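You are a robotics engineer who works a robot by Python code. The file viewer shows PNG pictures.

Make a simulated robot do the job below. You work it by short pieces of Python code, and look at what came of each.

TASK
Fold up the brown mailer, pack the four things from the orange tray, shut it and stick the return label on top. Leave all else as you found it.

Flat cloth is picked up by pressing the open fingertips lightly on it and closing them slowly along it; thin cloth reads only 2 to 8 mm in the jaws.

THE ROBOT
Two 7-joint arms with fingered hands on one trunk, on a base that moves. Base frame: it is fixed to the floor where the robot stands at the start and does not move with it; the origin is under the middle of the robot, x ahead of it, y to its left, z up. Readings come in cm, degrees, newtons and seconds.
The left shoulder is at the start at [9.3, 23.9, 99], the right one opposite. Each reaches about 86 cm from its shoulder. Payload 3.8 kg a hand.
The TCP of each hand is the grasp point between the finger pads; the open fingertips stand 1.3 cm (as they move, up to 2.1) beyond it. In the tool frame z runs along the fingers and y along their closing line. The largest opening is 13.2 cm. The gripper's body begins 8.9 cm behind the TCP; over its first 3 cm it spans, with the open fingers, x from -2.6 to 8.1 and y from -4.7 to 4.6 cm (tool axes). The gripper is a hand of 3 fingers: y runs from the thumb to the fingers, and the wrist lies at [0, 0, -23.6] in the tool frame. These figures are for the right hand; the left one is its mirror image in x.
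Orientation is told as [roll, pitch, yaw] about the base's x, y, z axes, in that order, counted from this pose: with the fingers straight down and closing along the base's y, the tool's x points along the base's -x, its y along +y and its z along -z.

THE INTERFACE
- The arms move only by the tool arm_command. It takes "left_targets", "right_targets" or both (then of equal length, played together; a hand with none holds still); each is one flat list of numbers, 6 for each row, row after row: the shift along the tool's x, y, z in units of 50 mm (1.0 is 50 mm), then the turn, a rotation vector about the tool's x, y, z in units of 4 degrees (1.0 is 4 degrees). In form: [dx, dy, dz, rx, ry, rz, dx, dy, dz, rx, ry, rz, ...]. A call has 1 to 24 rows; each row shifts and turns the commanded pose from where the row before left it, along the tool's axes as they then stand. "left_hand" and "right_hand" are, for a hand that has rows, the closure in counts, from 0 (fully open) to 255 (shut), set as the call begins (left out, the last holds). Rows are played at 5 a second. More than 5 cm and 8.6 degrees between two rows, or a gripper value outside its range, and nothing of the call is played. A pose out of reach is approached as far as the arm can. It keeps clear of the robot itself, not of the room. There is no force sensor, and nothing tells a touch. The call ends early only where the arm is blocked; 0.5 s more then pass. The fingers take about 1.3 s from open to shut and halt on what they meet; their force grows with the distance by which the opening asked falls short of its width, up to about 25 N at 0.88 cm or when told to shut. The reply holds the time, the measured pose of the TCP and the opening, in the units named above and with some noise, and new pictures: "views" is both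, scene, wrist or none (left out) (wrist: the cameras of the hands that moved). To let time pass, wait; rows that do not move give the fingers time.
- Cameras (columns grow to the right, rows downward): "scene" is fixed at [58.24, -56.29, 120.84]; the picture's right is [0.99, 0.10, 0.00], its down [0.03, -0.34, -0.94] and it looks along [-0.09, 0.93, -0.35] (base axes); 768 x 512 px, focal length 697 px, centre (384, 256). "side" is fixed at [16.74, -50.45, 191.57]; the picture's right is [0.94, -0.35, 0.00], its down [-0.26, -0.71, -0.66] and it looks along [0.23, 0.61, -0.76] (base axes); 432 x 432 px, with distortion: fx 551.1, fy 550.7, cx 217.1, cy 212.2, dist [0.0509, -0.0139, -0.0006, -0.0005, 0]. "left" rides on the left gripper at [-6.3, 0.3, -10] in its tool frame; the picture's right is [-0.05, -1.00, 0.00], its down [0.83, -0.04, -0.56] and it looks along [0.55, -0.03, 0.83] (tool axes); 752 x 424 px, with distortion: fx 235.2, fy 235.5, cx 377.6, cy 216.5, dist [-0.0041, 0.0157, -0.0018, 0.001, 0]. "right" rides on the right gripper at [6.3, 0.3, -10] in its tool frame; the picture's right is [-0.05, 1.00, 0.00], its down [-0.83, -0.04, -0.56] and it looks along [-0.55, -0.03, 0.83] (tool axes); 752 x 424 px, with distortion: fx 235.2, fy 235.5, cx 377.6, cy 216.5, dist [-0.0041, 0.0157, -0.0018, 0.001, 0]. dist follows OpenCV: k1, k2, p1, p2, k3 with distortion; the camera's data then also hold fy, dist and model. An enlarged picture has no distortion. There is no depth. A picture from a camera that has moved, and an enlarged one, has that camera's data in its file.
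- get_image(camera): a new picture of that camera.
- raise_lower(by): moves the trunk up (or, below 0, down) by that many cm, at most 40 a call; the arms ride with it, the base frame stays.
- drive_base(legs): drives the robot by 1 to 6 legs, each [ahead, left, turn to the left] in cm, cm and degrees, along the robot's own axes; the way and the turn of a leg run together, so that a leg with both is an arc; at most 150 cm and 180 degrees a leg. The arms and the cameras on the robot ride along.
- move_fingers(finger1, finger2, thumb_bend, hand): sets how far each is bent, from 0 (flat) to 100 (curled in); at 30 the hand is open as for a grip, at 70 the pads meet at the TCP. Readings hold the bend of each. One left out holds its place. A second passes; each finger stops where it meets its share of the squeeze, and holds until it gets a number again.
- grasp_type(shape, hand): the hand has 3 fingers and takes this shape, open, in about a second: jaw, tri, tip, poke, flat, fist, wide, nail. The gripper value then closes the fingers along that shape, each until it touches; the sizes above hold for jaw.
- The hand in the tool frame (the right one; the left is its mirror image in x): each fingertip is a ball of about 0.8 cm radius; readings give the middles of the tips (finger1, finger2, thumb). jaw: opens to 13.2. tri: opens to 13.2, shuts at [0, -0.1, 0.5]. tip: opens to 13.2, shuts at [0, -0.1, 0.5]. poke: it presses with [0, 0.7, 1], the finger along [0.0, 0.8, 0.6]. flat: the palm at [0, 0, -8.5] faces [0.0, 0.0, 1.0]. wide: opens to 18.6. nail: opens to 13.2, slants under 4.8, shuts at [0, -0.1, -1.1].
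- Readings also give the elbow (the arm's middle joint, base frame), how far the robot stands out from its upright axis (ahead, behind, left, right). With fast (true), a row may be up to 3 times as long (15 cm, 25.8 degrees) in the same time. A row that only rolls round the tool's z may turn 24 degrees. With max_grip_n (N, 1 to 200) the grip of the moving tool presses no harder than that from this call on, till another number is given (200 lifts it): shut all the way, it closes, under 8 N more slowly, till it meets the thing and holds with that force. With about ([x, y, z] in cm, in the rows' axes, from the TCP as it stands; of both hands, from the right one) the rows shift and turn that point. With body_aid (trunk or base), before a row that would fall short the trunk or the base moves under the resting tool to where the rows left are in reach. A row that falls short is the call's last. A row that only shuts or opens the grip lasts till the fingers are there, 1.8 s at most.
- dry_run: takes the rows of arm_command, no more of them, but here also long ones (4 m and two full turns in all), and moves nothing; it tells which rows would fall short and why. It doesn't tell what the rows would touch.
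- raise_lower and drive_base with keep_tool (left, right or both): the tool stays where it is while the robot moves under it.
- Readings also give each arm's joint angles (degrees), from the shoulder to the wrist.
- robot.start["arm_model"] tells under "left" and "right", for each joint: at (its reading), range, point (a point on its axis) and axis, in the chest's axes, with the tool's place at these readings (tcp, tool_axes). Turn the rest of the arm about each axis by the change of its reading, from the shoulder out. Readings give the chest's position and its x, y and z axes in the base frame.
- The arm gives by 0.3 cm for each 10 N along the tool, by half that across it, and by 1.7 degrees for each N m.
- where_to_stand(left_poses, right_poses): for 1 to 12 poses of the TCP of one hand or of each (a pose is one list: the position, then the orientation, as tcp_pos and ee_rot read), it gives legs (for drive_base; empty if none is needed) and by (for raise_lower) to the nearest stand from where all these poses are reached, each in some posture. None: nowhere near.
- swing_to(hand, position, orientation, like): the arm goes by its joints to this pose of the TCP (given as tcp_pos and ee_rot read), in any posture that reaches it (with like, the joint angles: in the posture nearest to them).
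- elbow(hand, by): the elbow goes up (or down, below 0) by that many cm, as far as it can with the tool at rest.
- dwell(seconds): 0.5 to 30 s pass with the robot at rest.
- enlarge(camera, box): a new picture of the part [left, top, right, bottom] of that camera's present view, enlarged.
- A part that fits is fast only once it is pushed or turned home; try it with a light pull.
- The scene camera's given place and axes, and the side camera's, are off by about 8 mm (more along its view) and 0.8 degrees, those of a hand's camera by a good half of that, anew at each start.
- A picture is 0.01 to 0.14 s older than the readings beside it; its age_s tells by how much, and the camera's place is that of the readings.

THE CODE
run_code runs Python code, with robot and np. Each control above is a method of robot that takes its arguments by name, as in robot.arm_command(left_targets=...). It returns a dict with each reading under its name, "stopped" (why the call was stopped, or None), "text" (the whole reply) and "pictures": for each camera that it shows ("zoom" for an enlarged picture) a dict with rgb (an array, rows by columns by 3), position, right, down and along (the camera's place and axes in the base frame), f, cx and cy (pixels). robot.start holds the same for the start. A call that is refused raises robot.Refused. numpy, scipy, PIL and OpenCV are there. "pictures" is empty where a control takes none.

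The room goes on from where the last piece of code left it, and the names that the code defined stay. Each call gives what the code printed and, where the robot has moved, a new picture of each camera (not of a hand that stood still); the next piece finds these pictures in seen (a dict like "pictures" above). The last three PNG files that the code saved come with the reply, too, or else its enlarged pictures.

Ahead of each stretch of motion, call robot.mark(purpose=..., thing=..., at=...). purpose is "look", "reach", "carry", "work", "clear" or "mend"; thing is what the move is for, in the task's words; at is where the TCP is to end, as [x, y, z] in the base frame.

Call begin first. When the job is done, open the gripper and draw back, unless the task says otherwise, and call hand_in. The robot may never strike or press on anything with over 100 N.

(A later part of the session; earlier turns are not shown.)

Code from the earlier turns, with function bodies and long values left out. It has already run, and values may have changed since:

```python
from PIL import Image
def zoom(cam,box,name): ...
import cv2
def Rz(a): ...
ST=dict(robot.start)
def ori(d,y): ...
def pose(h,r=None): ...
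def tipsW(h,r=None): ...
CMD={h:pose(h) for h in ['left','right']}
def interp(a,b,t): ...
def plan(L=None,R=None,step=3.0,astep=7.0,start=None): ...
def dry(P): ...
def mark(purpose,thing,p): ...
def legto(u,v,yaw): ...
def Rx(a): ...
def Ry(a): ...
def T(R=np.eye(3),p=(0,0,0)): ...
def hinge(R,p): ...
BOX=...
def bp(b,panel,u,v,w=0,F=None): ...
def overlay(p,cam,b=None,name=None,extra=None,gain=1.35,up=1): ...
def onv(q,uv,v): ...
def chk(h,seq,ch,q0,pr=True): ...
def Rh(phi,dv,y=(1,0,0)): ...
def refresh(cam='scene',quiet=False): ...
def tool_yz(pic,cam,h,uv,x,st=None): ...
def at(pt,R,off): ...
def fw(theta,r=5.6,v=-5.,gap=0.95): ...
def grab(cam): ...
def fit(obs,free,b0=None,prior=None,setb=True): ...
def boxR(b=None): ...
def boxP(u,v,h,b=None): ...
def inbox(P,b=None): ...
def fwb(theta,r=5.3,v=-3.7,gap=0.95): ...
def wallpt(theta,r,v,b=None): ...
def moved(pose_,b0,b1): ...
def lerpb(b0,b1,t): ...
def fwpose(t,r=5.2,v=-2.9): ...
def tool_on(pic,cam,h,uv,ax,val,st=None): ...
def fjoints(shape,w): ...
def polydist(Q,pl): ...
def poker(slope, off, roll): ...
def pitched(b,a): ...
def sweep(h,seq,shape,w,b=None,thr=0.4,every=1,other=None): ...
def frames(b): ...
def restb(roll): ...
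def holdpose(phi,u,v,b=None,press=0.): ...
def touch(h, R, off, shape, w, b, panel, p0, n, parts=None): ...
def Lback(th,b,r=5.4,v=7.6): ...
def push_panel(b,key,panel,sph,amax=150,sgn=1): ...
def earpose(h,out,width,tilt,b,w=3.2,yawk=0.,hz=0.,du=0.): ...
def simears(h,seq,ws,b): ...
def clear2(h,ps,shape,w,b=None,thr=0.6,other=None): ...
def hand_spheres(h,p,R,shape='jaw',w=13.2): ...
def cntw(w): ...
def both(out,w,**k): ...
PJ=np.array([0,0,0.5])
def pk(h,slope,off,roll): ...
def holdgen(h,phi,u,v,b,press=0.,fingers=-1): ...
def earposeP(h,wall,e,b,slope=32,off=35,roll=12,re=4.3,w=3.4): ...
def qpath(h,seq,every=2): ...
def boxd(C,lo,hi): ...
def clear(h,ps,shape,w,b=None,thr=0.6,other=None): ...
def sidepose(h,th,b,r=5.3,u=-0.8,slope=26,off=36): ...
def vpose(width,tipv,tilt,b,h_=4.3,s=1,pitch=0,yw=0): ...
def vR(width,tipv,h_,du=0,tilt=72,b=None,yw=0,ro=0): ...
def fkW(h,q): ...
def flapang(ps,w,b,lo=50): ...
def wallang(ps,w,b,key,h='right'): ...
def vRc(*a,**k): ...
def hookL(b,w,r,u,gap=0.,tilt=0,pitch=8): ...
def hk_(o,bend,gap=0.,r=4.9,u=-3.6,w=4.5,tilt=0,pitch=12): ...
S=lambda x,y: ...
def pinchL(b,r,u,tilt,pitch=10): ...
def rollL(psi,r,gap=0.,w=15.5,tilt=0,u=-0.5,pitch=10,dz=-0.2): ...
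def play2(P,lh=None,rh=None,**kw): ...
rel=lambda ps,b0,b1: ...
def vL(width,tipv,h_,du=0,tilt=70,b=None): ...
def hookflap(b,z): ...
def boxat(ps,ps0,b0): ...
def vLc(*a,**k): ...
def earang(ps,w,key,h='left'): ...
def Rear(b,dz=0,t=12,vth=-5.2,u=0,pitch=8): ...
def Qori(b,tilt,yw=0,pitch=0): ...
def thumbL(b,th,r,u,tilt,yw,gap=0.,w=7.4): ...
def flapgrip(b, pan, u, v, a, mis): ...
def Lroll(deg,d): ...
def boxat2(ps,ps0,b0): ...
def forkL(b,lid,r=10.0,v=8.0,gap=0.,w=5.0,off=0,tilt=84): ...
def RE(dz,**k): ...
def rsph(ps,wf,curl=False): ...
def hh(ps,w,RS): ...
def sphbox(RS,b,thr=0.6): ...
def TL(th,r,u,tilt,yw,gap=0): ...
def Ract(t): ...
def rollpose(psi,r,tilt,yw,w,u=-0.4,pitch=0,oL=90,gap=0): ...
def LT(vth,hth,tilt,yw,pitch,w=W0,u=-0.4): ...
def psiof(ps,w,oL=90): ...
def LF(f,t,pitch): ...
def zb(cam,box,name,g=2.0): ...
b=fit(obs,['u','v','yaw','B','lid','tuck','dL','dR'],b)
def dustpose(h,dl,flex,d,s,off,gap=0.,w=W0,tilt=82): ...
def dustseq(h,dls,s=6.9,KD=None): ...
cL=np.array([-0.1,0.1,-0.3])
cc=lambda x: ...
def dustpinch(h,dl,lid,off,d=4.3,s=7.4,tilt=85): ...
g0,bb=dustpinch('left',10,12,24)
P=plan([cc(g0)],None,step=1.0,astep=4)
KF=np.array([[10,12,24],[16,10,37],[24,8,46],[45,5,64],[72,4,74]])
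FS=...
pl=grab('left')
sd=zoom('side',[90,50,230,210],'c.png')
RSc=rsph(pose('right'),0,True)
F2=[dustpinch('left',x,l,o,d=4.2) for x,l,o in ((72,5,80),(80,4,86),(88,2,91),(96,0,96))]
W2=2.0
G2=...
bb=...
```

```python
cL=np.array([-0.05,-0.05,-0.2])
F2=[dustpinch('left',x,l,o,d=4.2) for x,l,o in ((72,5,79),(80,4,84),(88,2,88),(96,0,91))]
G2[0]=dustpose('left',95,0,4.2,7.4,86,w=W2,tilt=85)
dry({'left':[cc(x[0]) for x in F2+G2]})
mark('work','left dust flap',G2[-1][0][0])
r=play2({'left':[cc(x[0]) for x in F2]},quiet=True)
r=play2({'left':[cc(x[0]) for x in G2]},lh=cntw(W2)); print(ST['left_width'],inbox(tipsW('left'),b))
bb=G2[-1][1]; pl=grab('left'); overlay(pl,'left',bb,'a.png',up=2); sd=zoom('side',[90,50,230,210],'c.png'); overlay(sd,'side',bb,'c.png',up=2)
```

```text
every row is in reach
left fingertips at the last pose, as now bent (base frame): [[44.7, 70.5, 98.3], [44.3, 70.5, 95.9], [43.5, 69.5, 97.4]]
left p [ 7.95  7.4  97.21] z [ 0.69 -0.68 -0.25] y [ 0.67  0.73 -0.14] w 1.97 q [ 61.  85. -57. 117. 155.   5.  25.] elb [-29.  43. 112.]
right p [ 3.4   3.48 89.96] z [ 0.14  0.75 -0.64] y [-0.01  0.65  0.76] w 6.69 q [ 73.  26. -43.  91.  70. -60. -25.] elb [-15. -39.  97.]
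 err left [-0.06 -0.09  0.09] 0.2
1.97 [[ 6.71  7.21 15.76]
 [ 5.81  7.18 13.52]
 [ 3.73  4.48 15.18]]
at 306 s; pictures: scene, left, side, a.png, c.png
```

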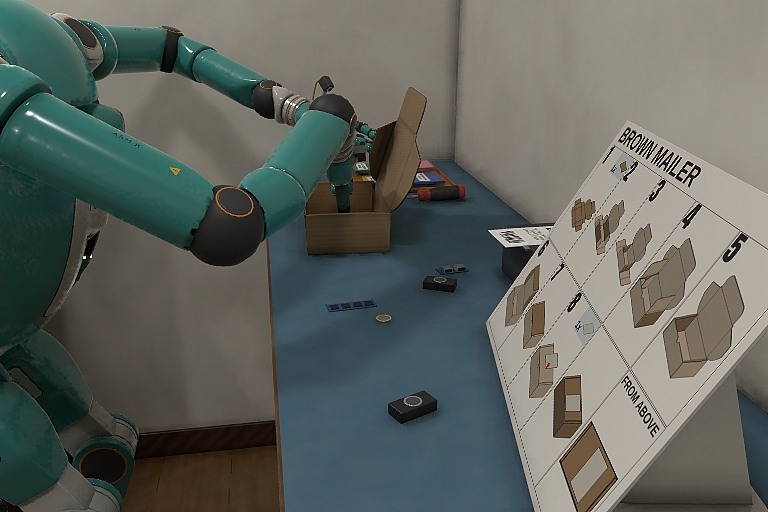

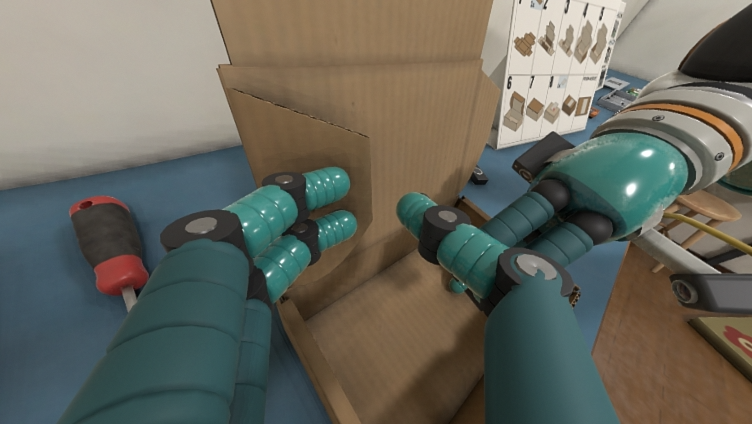

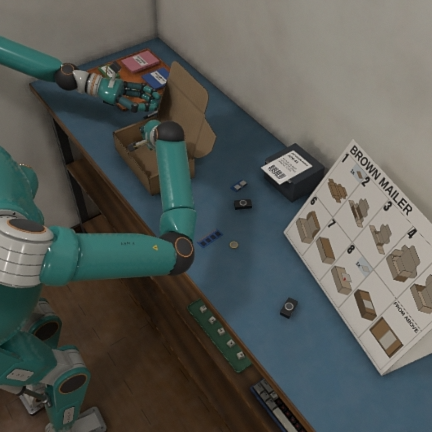

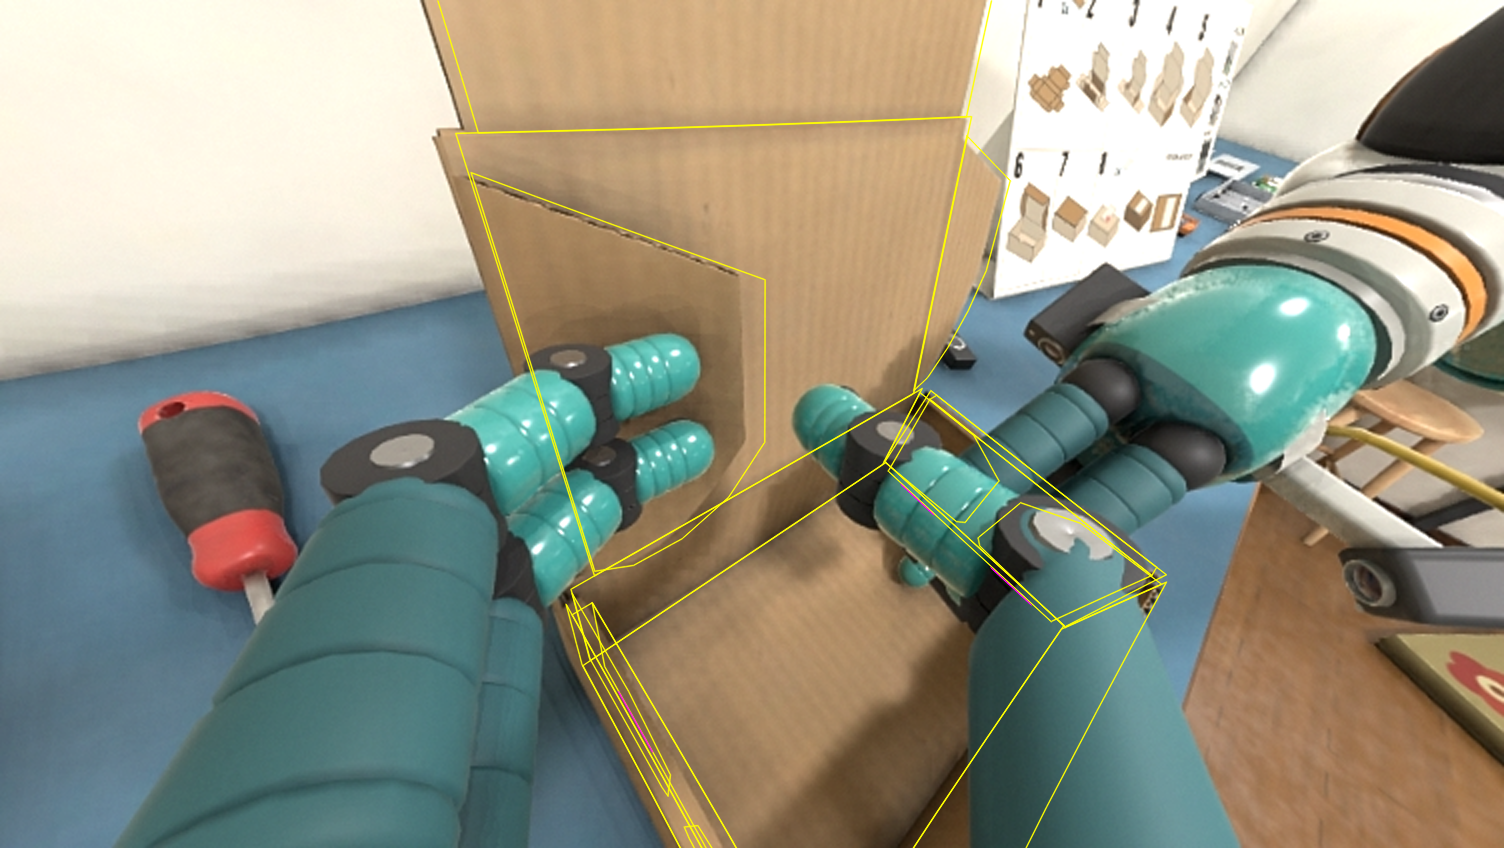

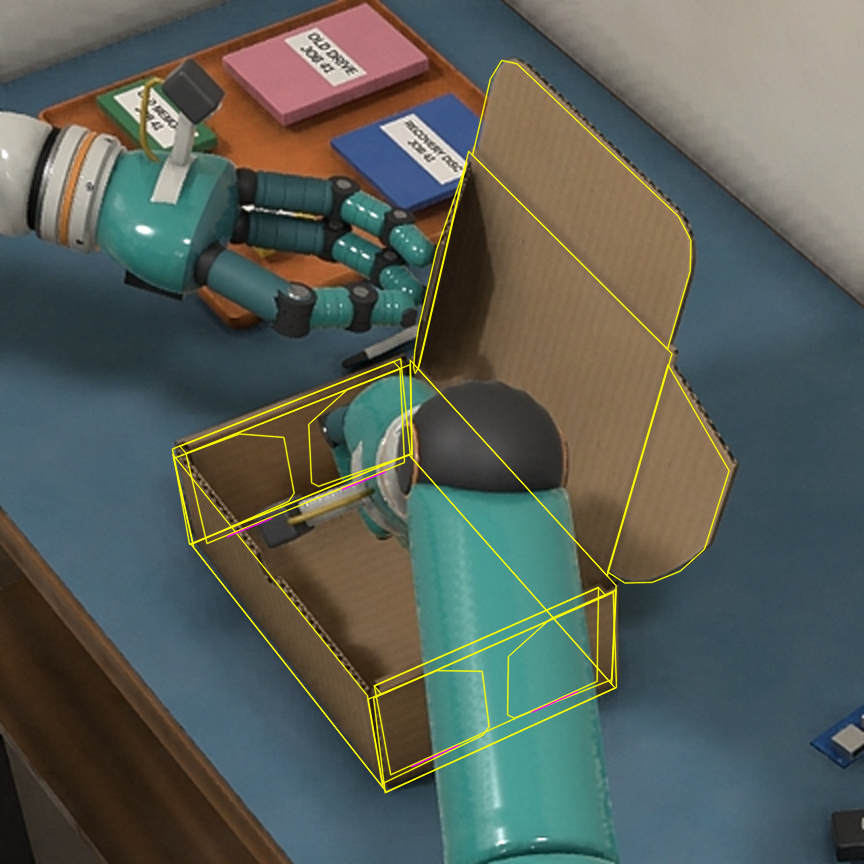

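```python
G3=[dustpose('left',x,l,d,7.4,o,w=W2,tilt=85) for x,l,d,o in ((146,-16,3.8,49),(153,-19,3.75,49),(160,-22,3.7,49))]
for ps,bb in G3: print(inbox(ps[0],b).round(1),hh(ps,W2,RSc),clear('left',ps,'wide',W2,bb,0.8))
r=play2({'left':[cc(x[0]) for x in G3]}); print(ST['left_width'],inbox(tipsW('left'),b))
bb=G3[-1][1]; pl=grab('left'); overlay(pl,'left',bb,'a.png',up=2); sd=zoom('side',[90,50,230,210],'c.png'); overlay(sd,'side',bb,'c.png',up=2);z=zoom('scene',[230,60,460,280],'b.png'); overlay(z,'scene',bb,'b.png')
```

```text
[ 5.4  6.  15.1] (2.5, 'th_d', 'f2_m') {'dL': ('f2_tip', -0.0)}
[ 6.2  5.7 15. ] (2.7, 'th_d', 'f2_m') {'dL': ('f2_tip', -0.03)}
[ 7.   5.4 14.8] (3.0, 'th_d', 'f2_m') {'dL': ('f2_tip', -0.06)}
left p [10.11  6.41 97.07] z [ 0.66 -0.68 -0.32] y [ 0.65  0.73 -0.2 ] w 1.97 q [ 80.  84. -75. 113. 162.   2.  27.] elb [-26.  42. 115.]
right p [ 3.4   3.48 89.97] z [ 0.14  0.75 -0.64] y [-0.01  0.65  0.76] w 6.69 q [ 73.  26. -43.  91.  70. -60. -25.] elb [-15. -39.  97.]
 err left [-0.02 -0.13  0.25] 0.3
1.97 [[ 8.79  6.21 15.42]
 [ 7.86  6.26 13.28]
 [ 5.94  3.58 15.13]]
at 307 s; pictures: scene, left, side, a.png, c.png, b.png
```

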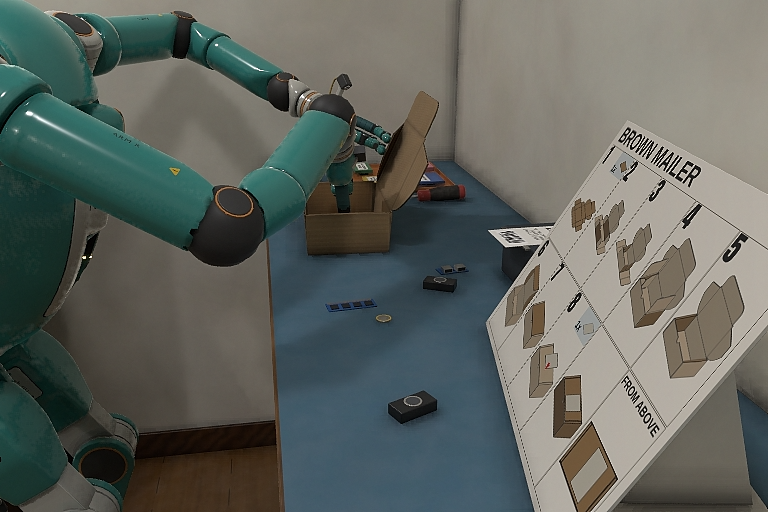

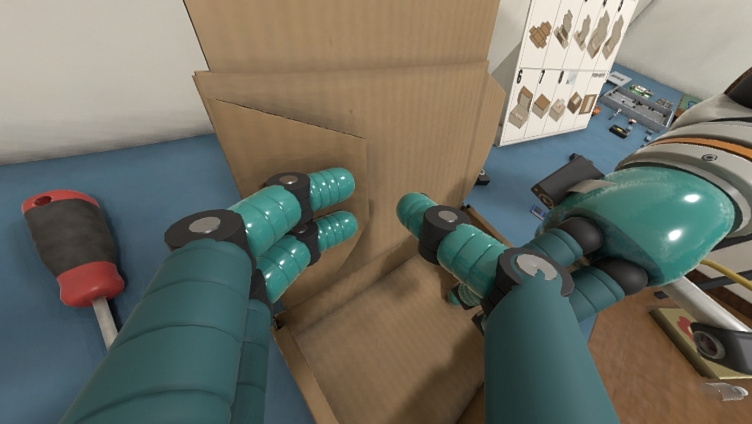

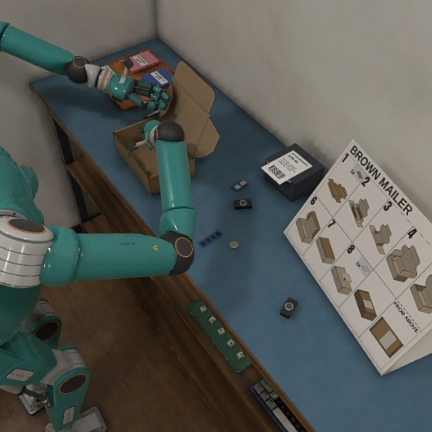

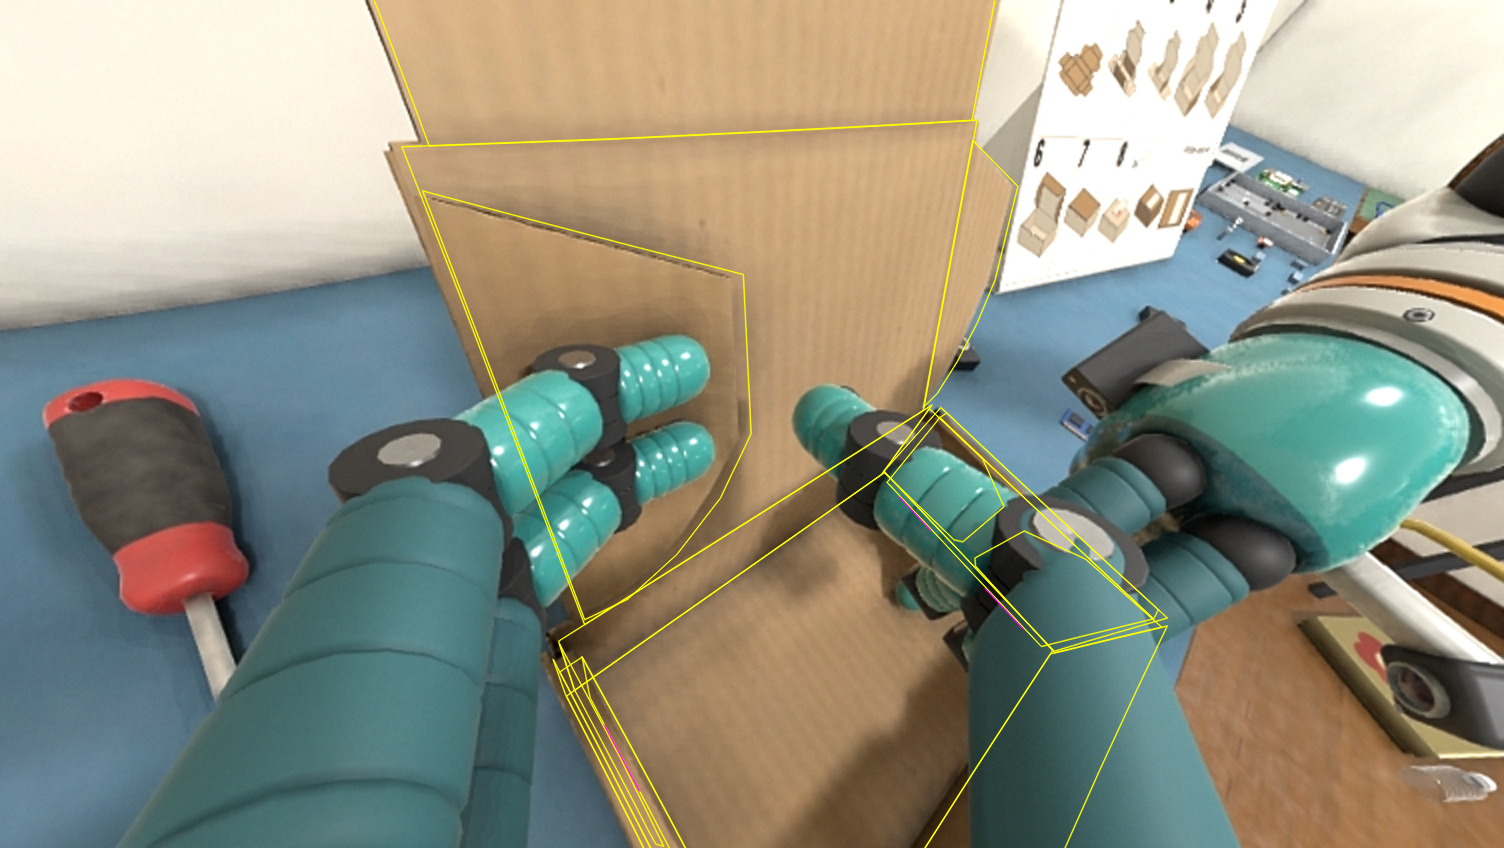

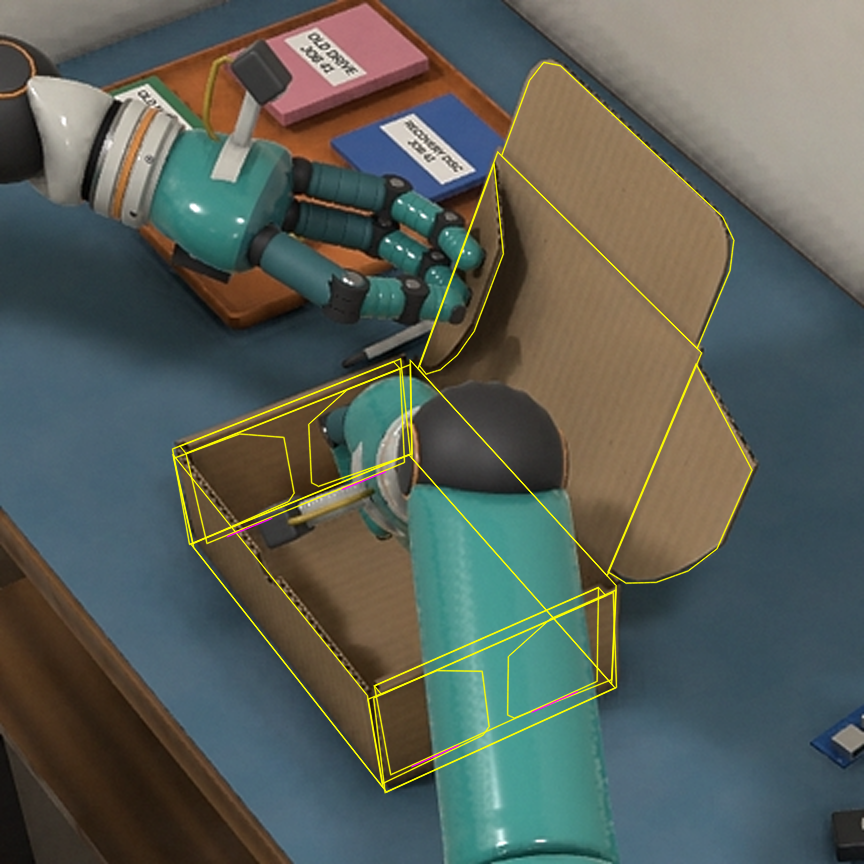

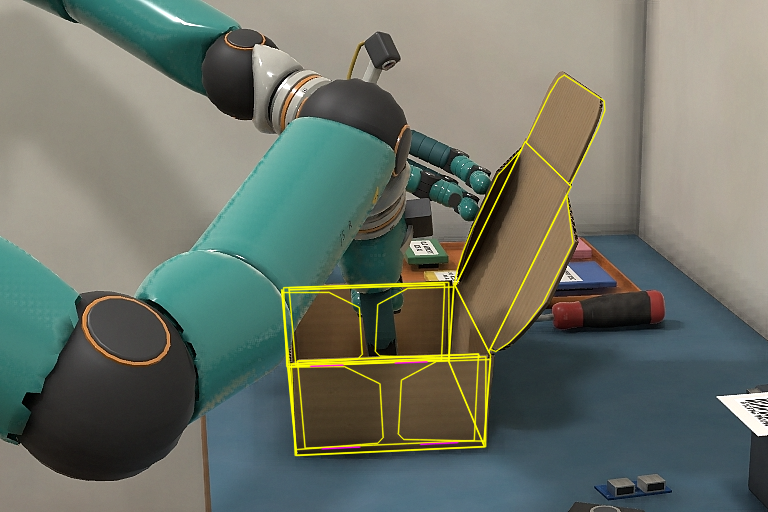

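```python
WT=3.6
def tuckpinch(be,lid,pitch,r=4.3,v=5.6,side=15,dz=0):
    bb=dict(b,lid=lid,tuck=be); R=boxR(b)@Ry(-pitch)@Rx(-side)@ori([0,0,-1],[1,0,0])
    p,R=at(bp(bb,'tuck',26.35+r,v,0),R,PJ); return (p+[0,0,dz],R),bb
e1,_=dustpose('left',128,-9,4.2,7.9,49,w=WT,tilt=82); e2,_=dustpose('left',98,0,4.6,8.9,46,w=WT,tilt=78)
e3,_=dustpose('left',78,0,5.6,11.5,42,gap=0.6,w=WT,tilt=70)
tp,bb=tuckpinch(0,0,24,dz=4.6); print(tp[1].round(2))
e4=interp(e3,tp,0.55); e4=(boxP(1.8,9.6,25.0,b),e4[1])
e5=interp(e3,tp,0.88); e5=(boxP(4.8,7.2,29.0,b),e5[1])
P=plan([e1,e2,e3,e4,e5,tp],None,step=[1.6,1.8,2,2.6,2.6,2],astep=8)
bq=dict(b,dL=85,lid=0); print(len(P['left'])); sweep('left',P['left'][4:],'wide',WT,bq,thr=1.2); print(min(hh(x,WT,RSc)[0] for x in P['left']))
qpath('left',P['left']); dry(P)
mark('reach','tuck flap',tp[0])
r=play2({'left':[cc(x) for x in P['left']]},lh=cntw(WT))
pl=grab('left'); overlay(pl,'left',bq,'a.png',up=2); sd=zoom('side',[90,50,230,210],'c.png'); overlay(sd,'side',bq,'c.png',up=2);z=zoom('scene',[230,40,460,280],'b.png'); overlay(z,'scene',bq,'b.png')
```

```text
[[ 0.14  0.91  0.38]
 [ 0.96 -0.03 -0.27]
 [-0.24  0.41 -0.88]]
17
   left 0 {'dL': ('f2_tip', -0.9)}
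   left 1 {'dL': ('f1_tip', 0.18)}
2.1
left q min [ 42.  68. -69.  90.  95. -82.  22.] max [108.  98. -38. 121. 159.   7.  56.] err 0.0 elbow z min 111.0 v ext 45.0
every row is in reach
left fingertips at the last pose, as now bent (base frame): [[49.1, 69.2, 112.0], [48.7, 71.5, 111.4], [45.6, 69.6, 110.3]]
left p [ 11.3    6.57 111.28] z [ 0.38 -0.27 -0.88] y [ 0.91 -0.03  0.41] w 3.56 q [105.  65. -52.  90.  92. -86.  45.] elb [-17.  32. 120.]
right p [ 3.39  3.48 89.96] z [ 0.15  0.75 -0.64] y [-0.01  0.65  0.76] w 6.69 q [ 73.  26. -44.  91.  71. -60. -25.] elb [-15. -39.  97.]
 err left [-0.03 -0.21  0.35] 0.1
at 311 s; pictures: scene, left, side, a.png, c.png, b.png
```

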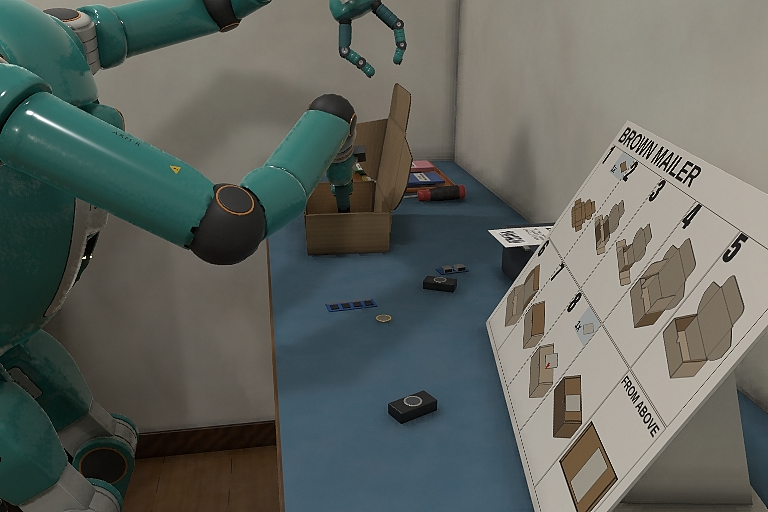

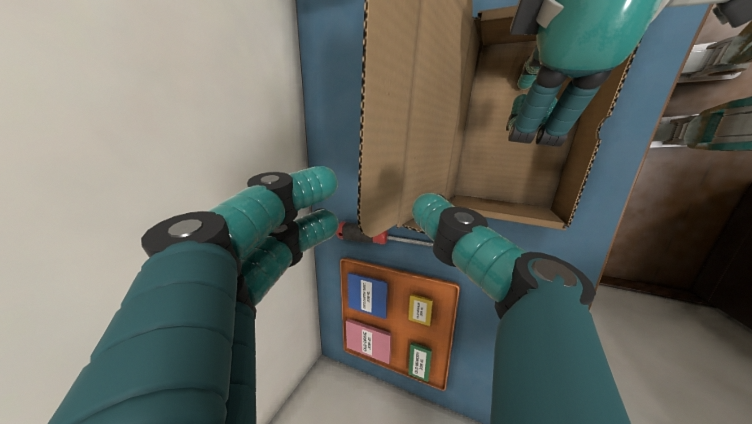

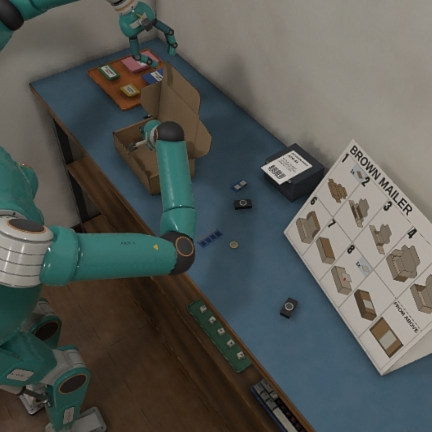

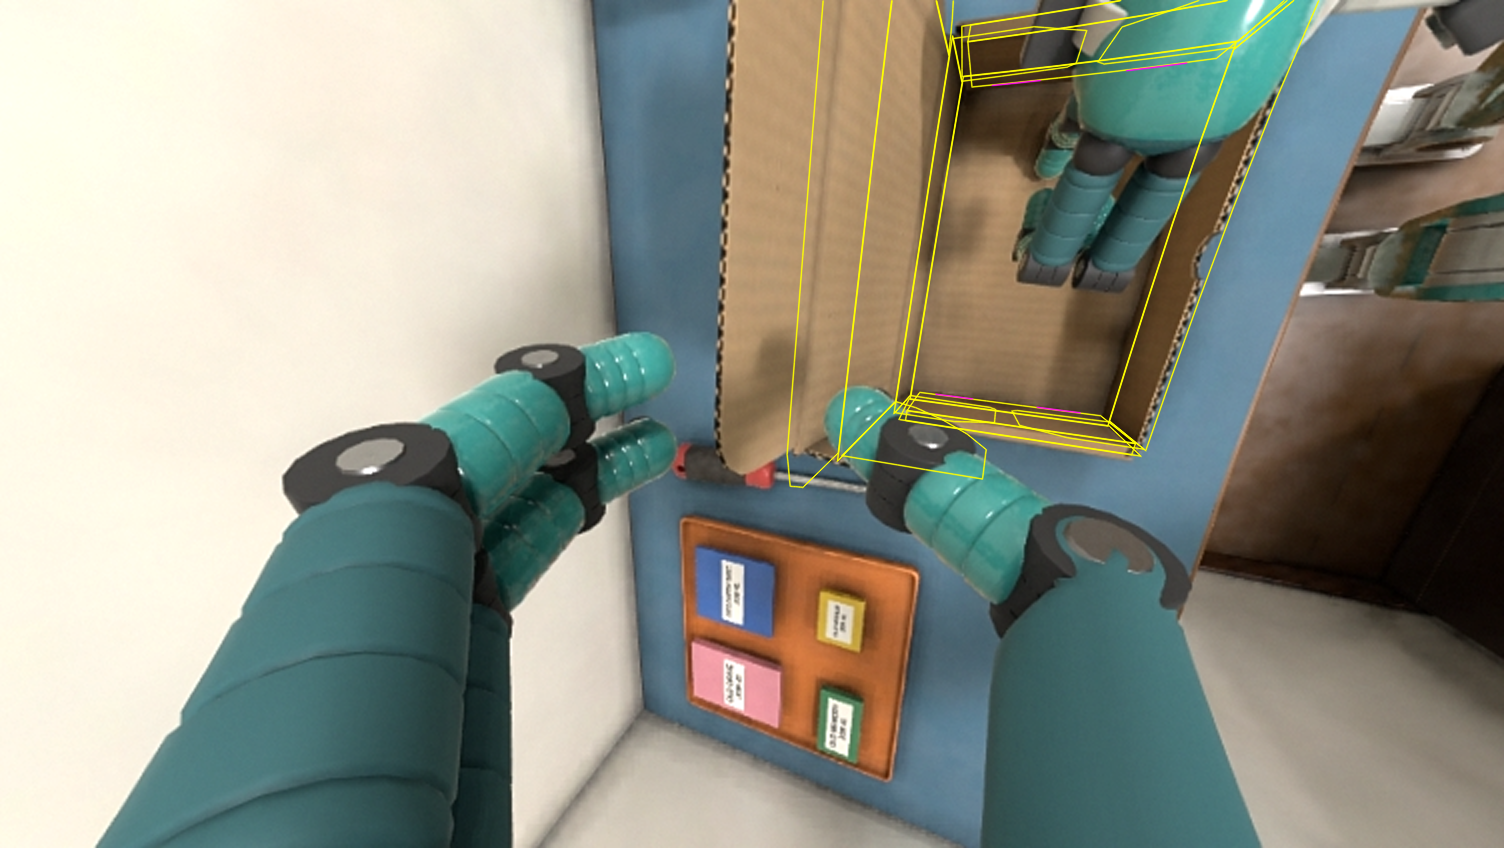

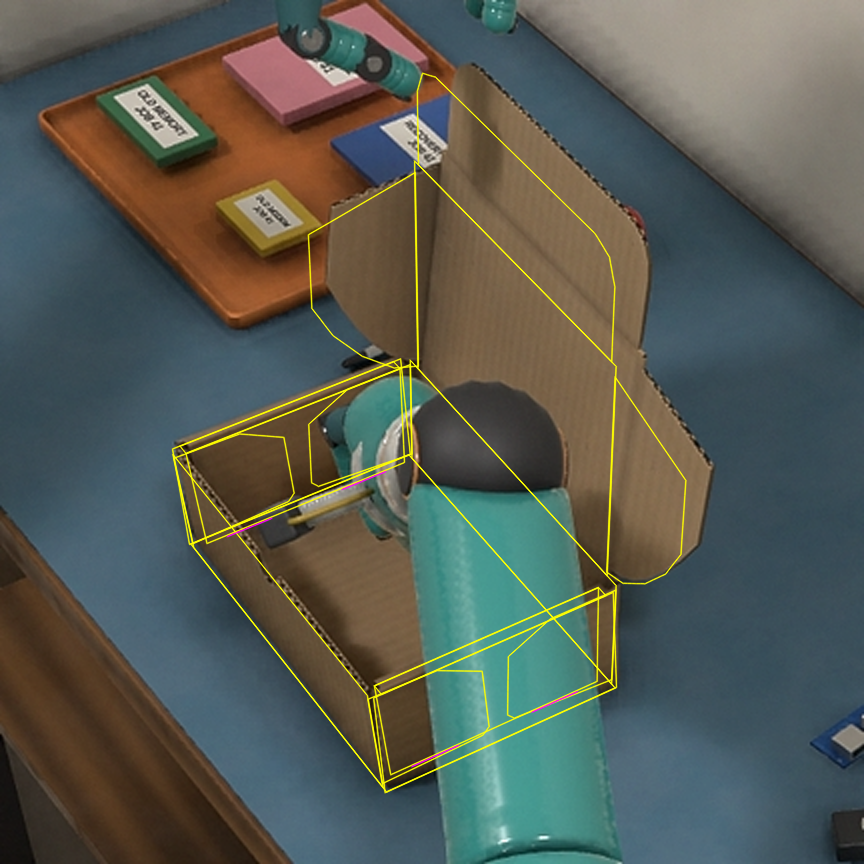

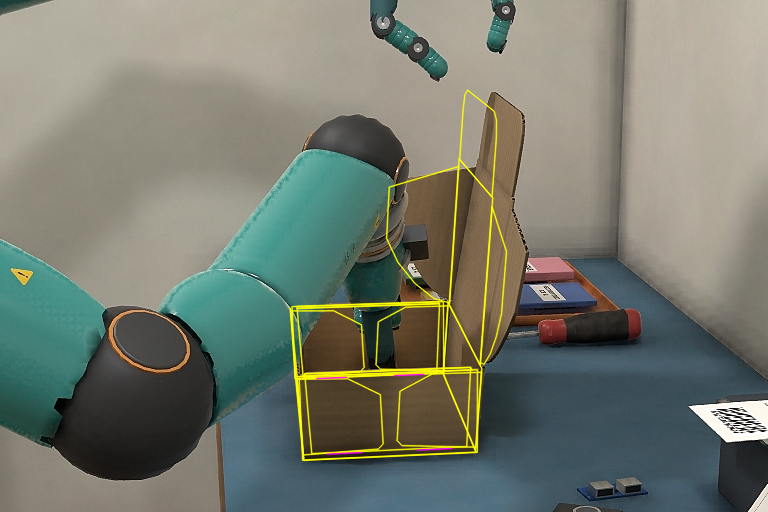

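```python
obs=[(sd,'side','tuck',(32.4,7.4,0),S(470,65)),(sd,'side','dL',(23.55,15.5,0),S(331,204)),(sd,'side','dL',(19.05,15.5,0),S(328,279)),(sd,'side','lid',(26.35,-9.65,0),S(641,353)),(sd,'side','dR',(23.55,-15.5,0),S(711,465)),
(z,'scene','tuck',(32.4,7.4,0),(493,93)),(z,'scene','lid',(26.35,-9.65,0),(513,198)),(z,'scene','dR',(23.55,-15.5,0),(529,251)),(z,'scene','dL',(23.55,15.5,0),(407,179)),(pl,'left','tuck',(32.4,7.4,0),S(720,440))]
b=fit(obs,['lid','tuck','dL','dR'],dict(b,dL=80,lid=-6))
TZ1=zoom('left',[325,245,475,400],'a.png'); Image.fromarray(cv2.resize(np.asarray(TZ1['rgb'])[:,150:600],None,fx=2.2,fy=2.2,interpolation=cv2.INTER_CUBIC)).save('a.png')
TZ2=zoom('side',[85,45,185,115],'b.png'); Image.fromarray(cv2.resize(np.asarray(TZ2['rgb']),None,fx=2.2,fy=2.2,interpolation=cv2.INTER_CUBIC)).save('b.png')
print(np.asarray(TZ1['rgb']).shape,np.asarray(TZ2['rgb']).shape)
```

```text
{'lid': np.float64(-7.89), 'tuck': np.float64(3.47), 'dL': np.float64(77.67), 'dR': np.float64(-5.34)} res cm [0.25 0.21 0.46 0.33 0.33 0.03 0.26 0.26 0.1  0.26]
(421, 752, 3) (432, 432, 3)
at 311 s; pictures: a.png, b.png
```

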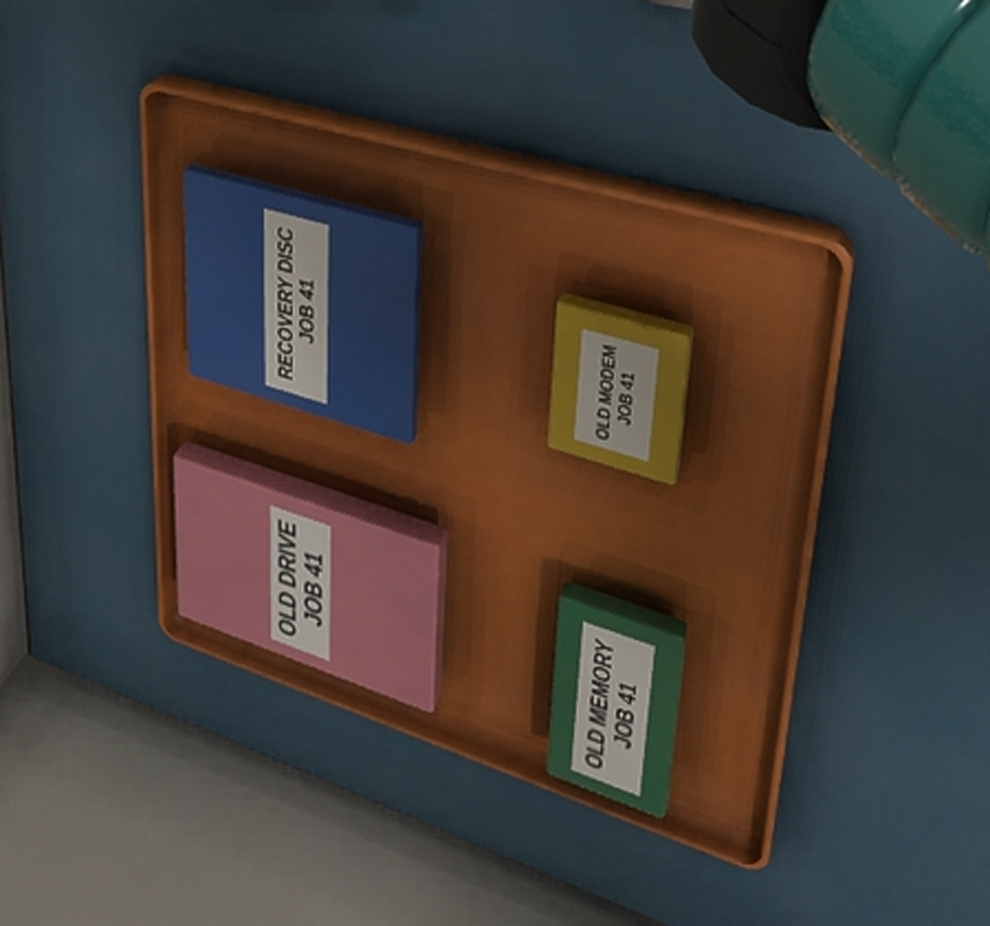

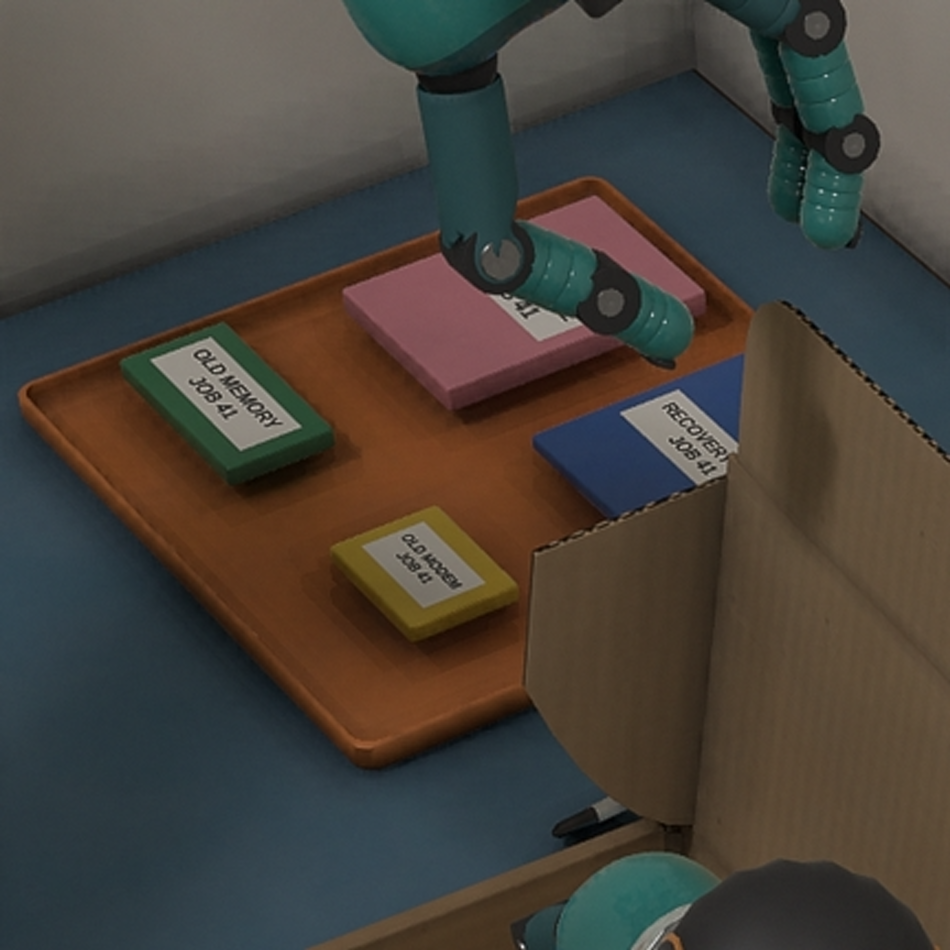

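```python
cL=np.array([0.0,0.15,-0.3])
t0,bb=tuckpinch(3,-7,20)
KT=np.array([[3,-7,20],[10,-7,28],[20,-8,37],[45,-9,57],[75,-10,80],[102,-12,96]])
bes=[6,10,15,21,28,36,44,52,60,68,76,84,91,97,102]
TS=[tuckpinch(x,np.interp(x,KT[:,0],KT[:,1]),np.interp(x,KT[:,0],KT[:,2])) for x in bes]
for ps,bb in TS[::2]: print(bb['tuck'],inbox(ps[0],b).round(1),clear('left',ps,'wide',0.3,bb,1.2),hh(ps,0.3,RSc))
qpath('left',[x[0] for x in TS]); dry({'left':[cc(t0)]+[cc(x[0]) for x in TS]})
mark('reach','tuck flap',t0[0])
ta=(t0[0]+[0,0,2.4],t0[1])
r=play2(plan([cc(ta),cc(t0)],None,step=1.3),lh=cntw(2.0),quiet=True)
r=play2({'left':[CMD['left']]},lh=255); print(ST['left_width'],ST['left_fingertips'])
z=zoom('scene',[230,40,460,280],'b.png'); overlay(z,'scene',dict(b,lid=-7,tuck=3),'b.png')
```

```text
6 [ 9.8  5.7 24.1] {'tuck': ('f1_tip', -0.26)} (11.3, 'th_d', 'f2_p')
15 [ 9.2  5.7 24.1] {'tuck': ('f1_tip', -0.27)} (10.7, 'th_d', 'f2_p')
28 [ 8.4  5.7 23.8] {'tuck': ('f1_tip', -0.26)} (9.9, 'th_d', 'f2_p')
44 [ 7.5  5.7 23.3] {'tuck': ('f1_tip', -0.22)} (8.5, 'th_m', 'f2_m')
60 [ 6.6  5.7 22.4] {'tuck': ('f1_tip', -0.19)} (6.8, 'th_m', 'f2_m')
76 [ 6.   5.7 21.3] {'tuck': ('f1_tip', -0.15)} (5.3, 'th_m', 'f2_m')
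91 [ 5.9  5.7 20.2] {'tuck': ('f1_tip', -0.1)} (4.3, 'th_m', 'f2_m')
102 [ 6.   5.7 19.4] {'tuck': ('f1_tip', -0.06)} (3.9, 'th_m', 'f2_m')
left q min [ 44.  63. -54.  89. -33. -81.  43.] max [100.  77. -40. 132.  89. -46.  89.] err 0.0 elbow z min 99.0 v ext 41.0
every row is in reach
left fingertips at the last pose, as now bent (base frame): [[45.2, 68.5, 104.1], [45.2, 70.9, 104.2], [45.7, 69.8, 98.9]]
left p [ 13.51   6.67 106.13] z [ 0.32 -0.27 -0.91] y [ 0.94 -0.03  0.34] w 0.06 q [102.  62. -55.  84.  91. -83.  41.] elb [-16.  31. 118.]
right p [ 3.4   3.47 89.96] z [ 0.15  0.75 -0.64] y [-0.01  0.65  0.76] w 6.69 q [ 73.  26. -44.  91.  71. -60. -25.] elb [-15. -39.  97.]
 err left [ 0.24 -0.24  0.12] 0.2
0.06 [[-1.13, 0.8, 0.64], [1.28, 0.58, 0.57], [0.03, -0.95, 0.39]]
at 314 s; pictures: scene, left, side, b.png
```

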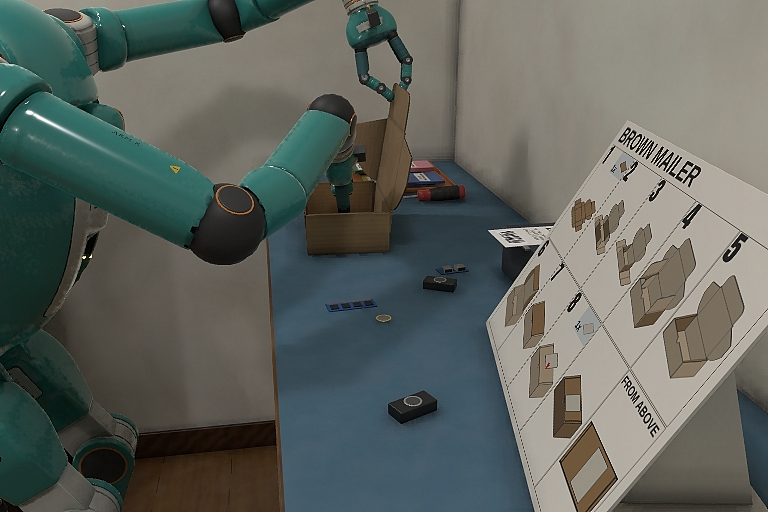

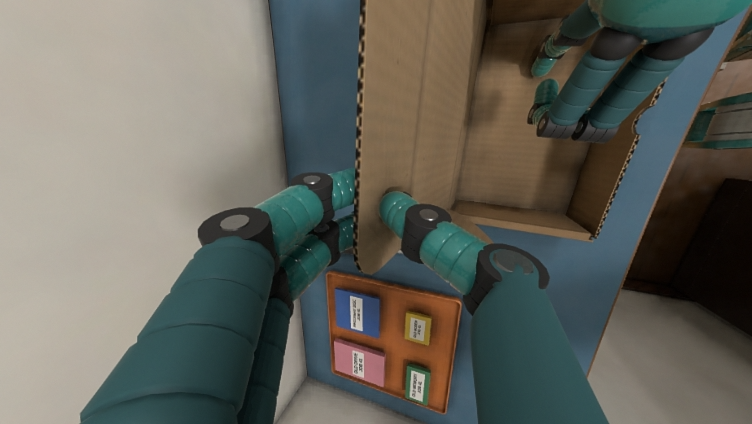

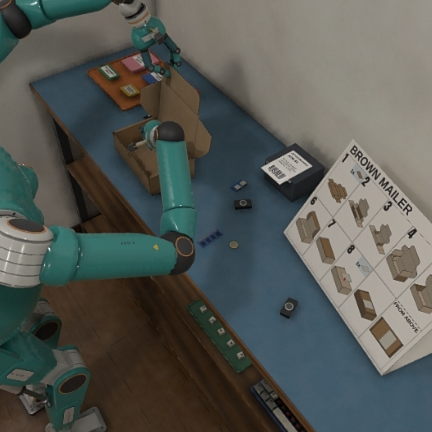

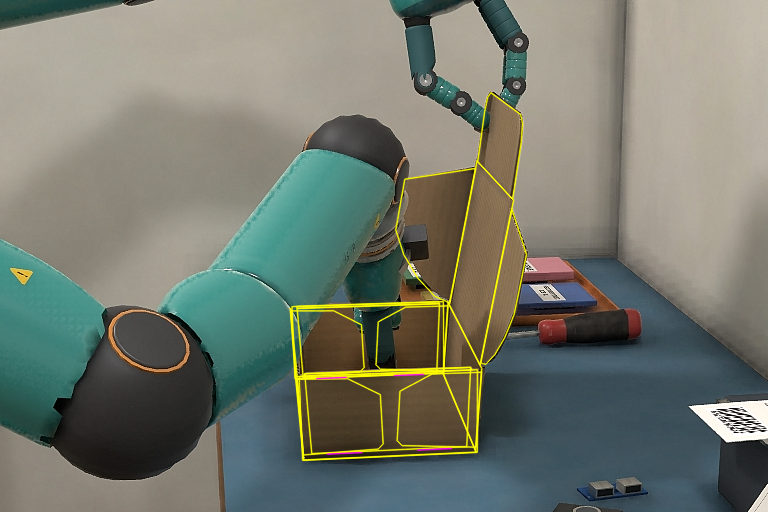

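```python
mark('work','tuck flap',TS[-1][0][0])
r=play2({'left':[cc(x[0]) for x in TS[:9]]}); print(ST['left_width'])
bb=TS[8][1]; z=zoom('scene',[230,40,460,280],'b.png'); overlay(z,'scene',bb,'b.png')
```

```text
left p [  9.83   6.84 105.16] z [ 0.89 -0.3  -0.35] y [ 0.36 -0.02  0.93] w 0.17 q [ 74.  78. -51. 130.  26. -54.  78.] elb [-25.  40. 112.]
right p [ 3.38  3.47 89.96] z [ 0.14  0.75 -0.64] y [-0.01  0.65  0.76] w 6.68 q [ 73.  26. -44.  91.  71. -60. -25.] elb [-15. -39.  97.]
 err left [ 0.   -0.2   0.85] 0.6
0.17
at 316 s; pictures: scene, left, side, b.png
```

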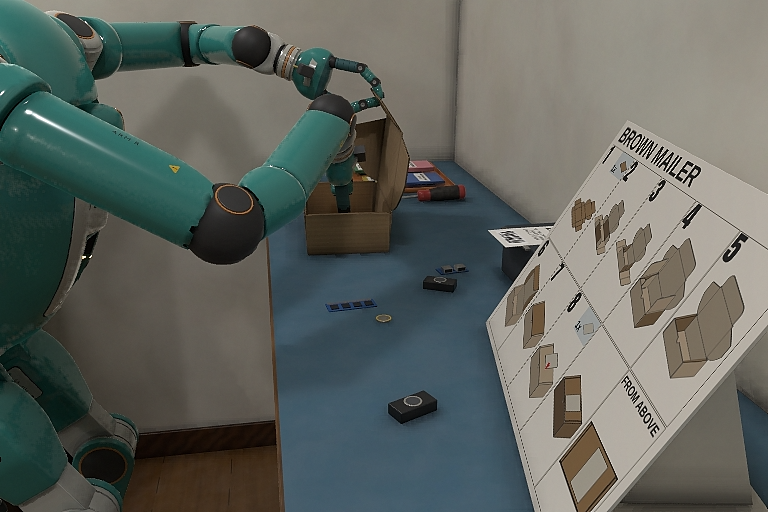

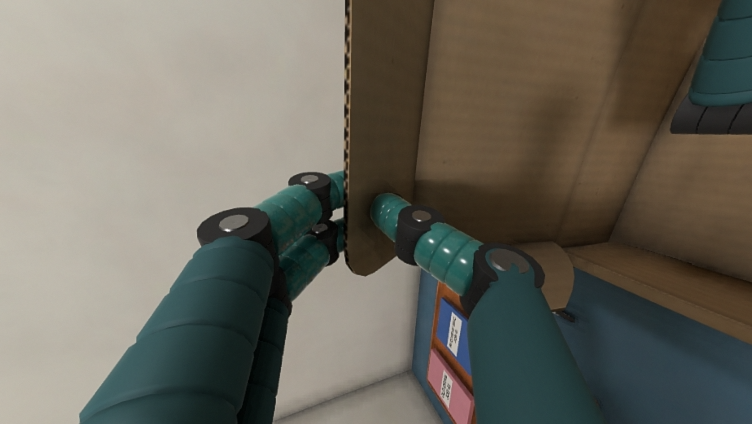

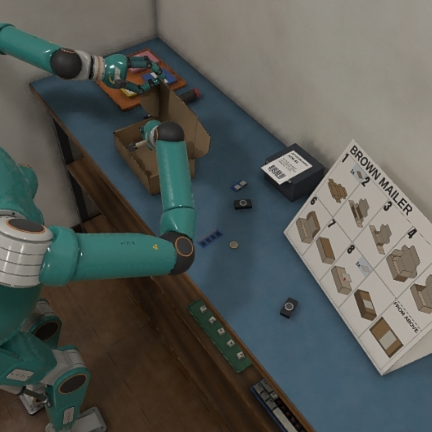

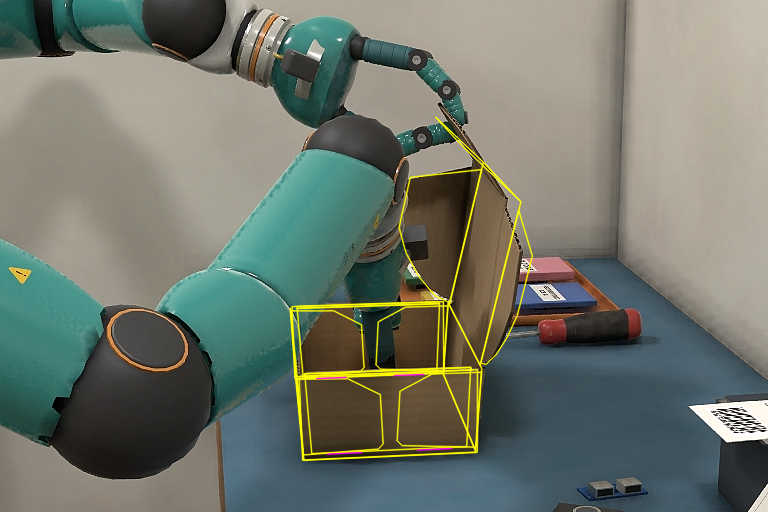

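```python
r=play2({'left':[cc(x[0]) for x in TS[9:]]}); print(ST['left_width'])
bb=TS[-1][1]; z=zoom('scene',[230,40,460,280],'b.png'); overlay(z,'scene',bb,'b.png'); sd=zoom('side',[90,50,230,210],'c.png'); overlay(sd,'side',bb,'c.png',up=2)
```

```text
left p [  9.14   6.77 102.15] z [ 0.95 -0.3   0.11] y [-0.11  0.    0.99] w 0.07 q [ 49.  67. -47. 127. -35. -49.  95.] elb [-28.  40. 101.]
right p [ 3.39  3.46 89.96] z [ 0.15  0.76 -0.64] y [-0.01  0.65  0.76] w 6.68 q [ 73.  26. -44.  91.  71. -60. -25.] elb [-15. -39.  97.]
 err left [-0.03 -0.29  0.87] 0.5
0.07
at 317 s; pictures: scene, left, side, b.png, c.png
```

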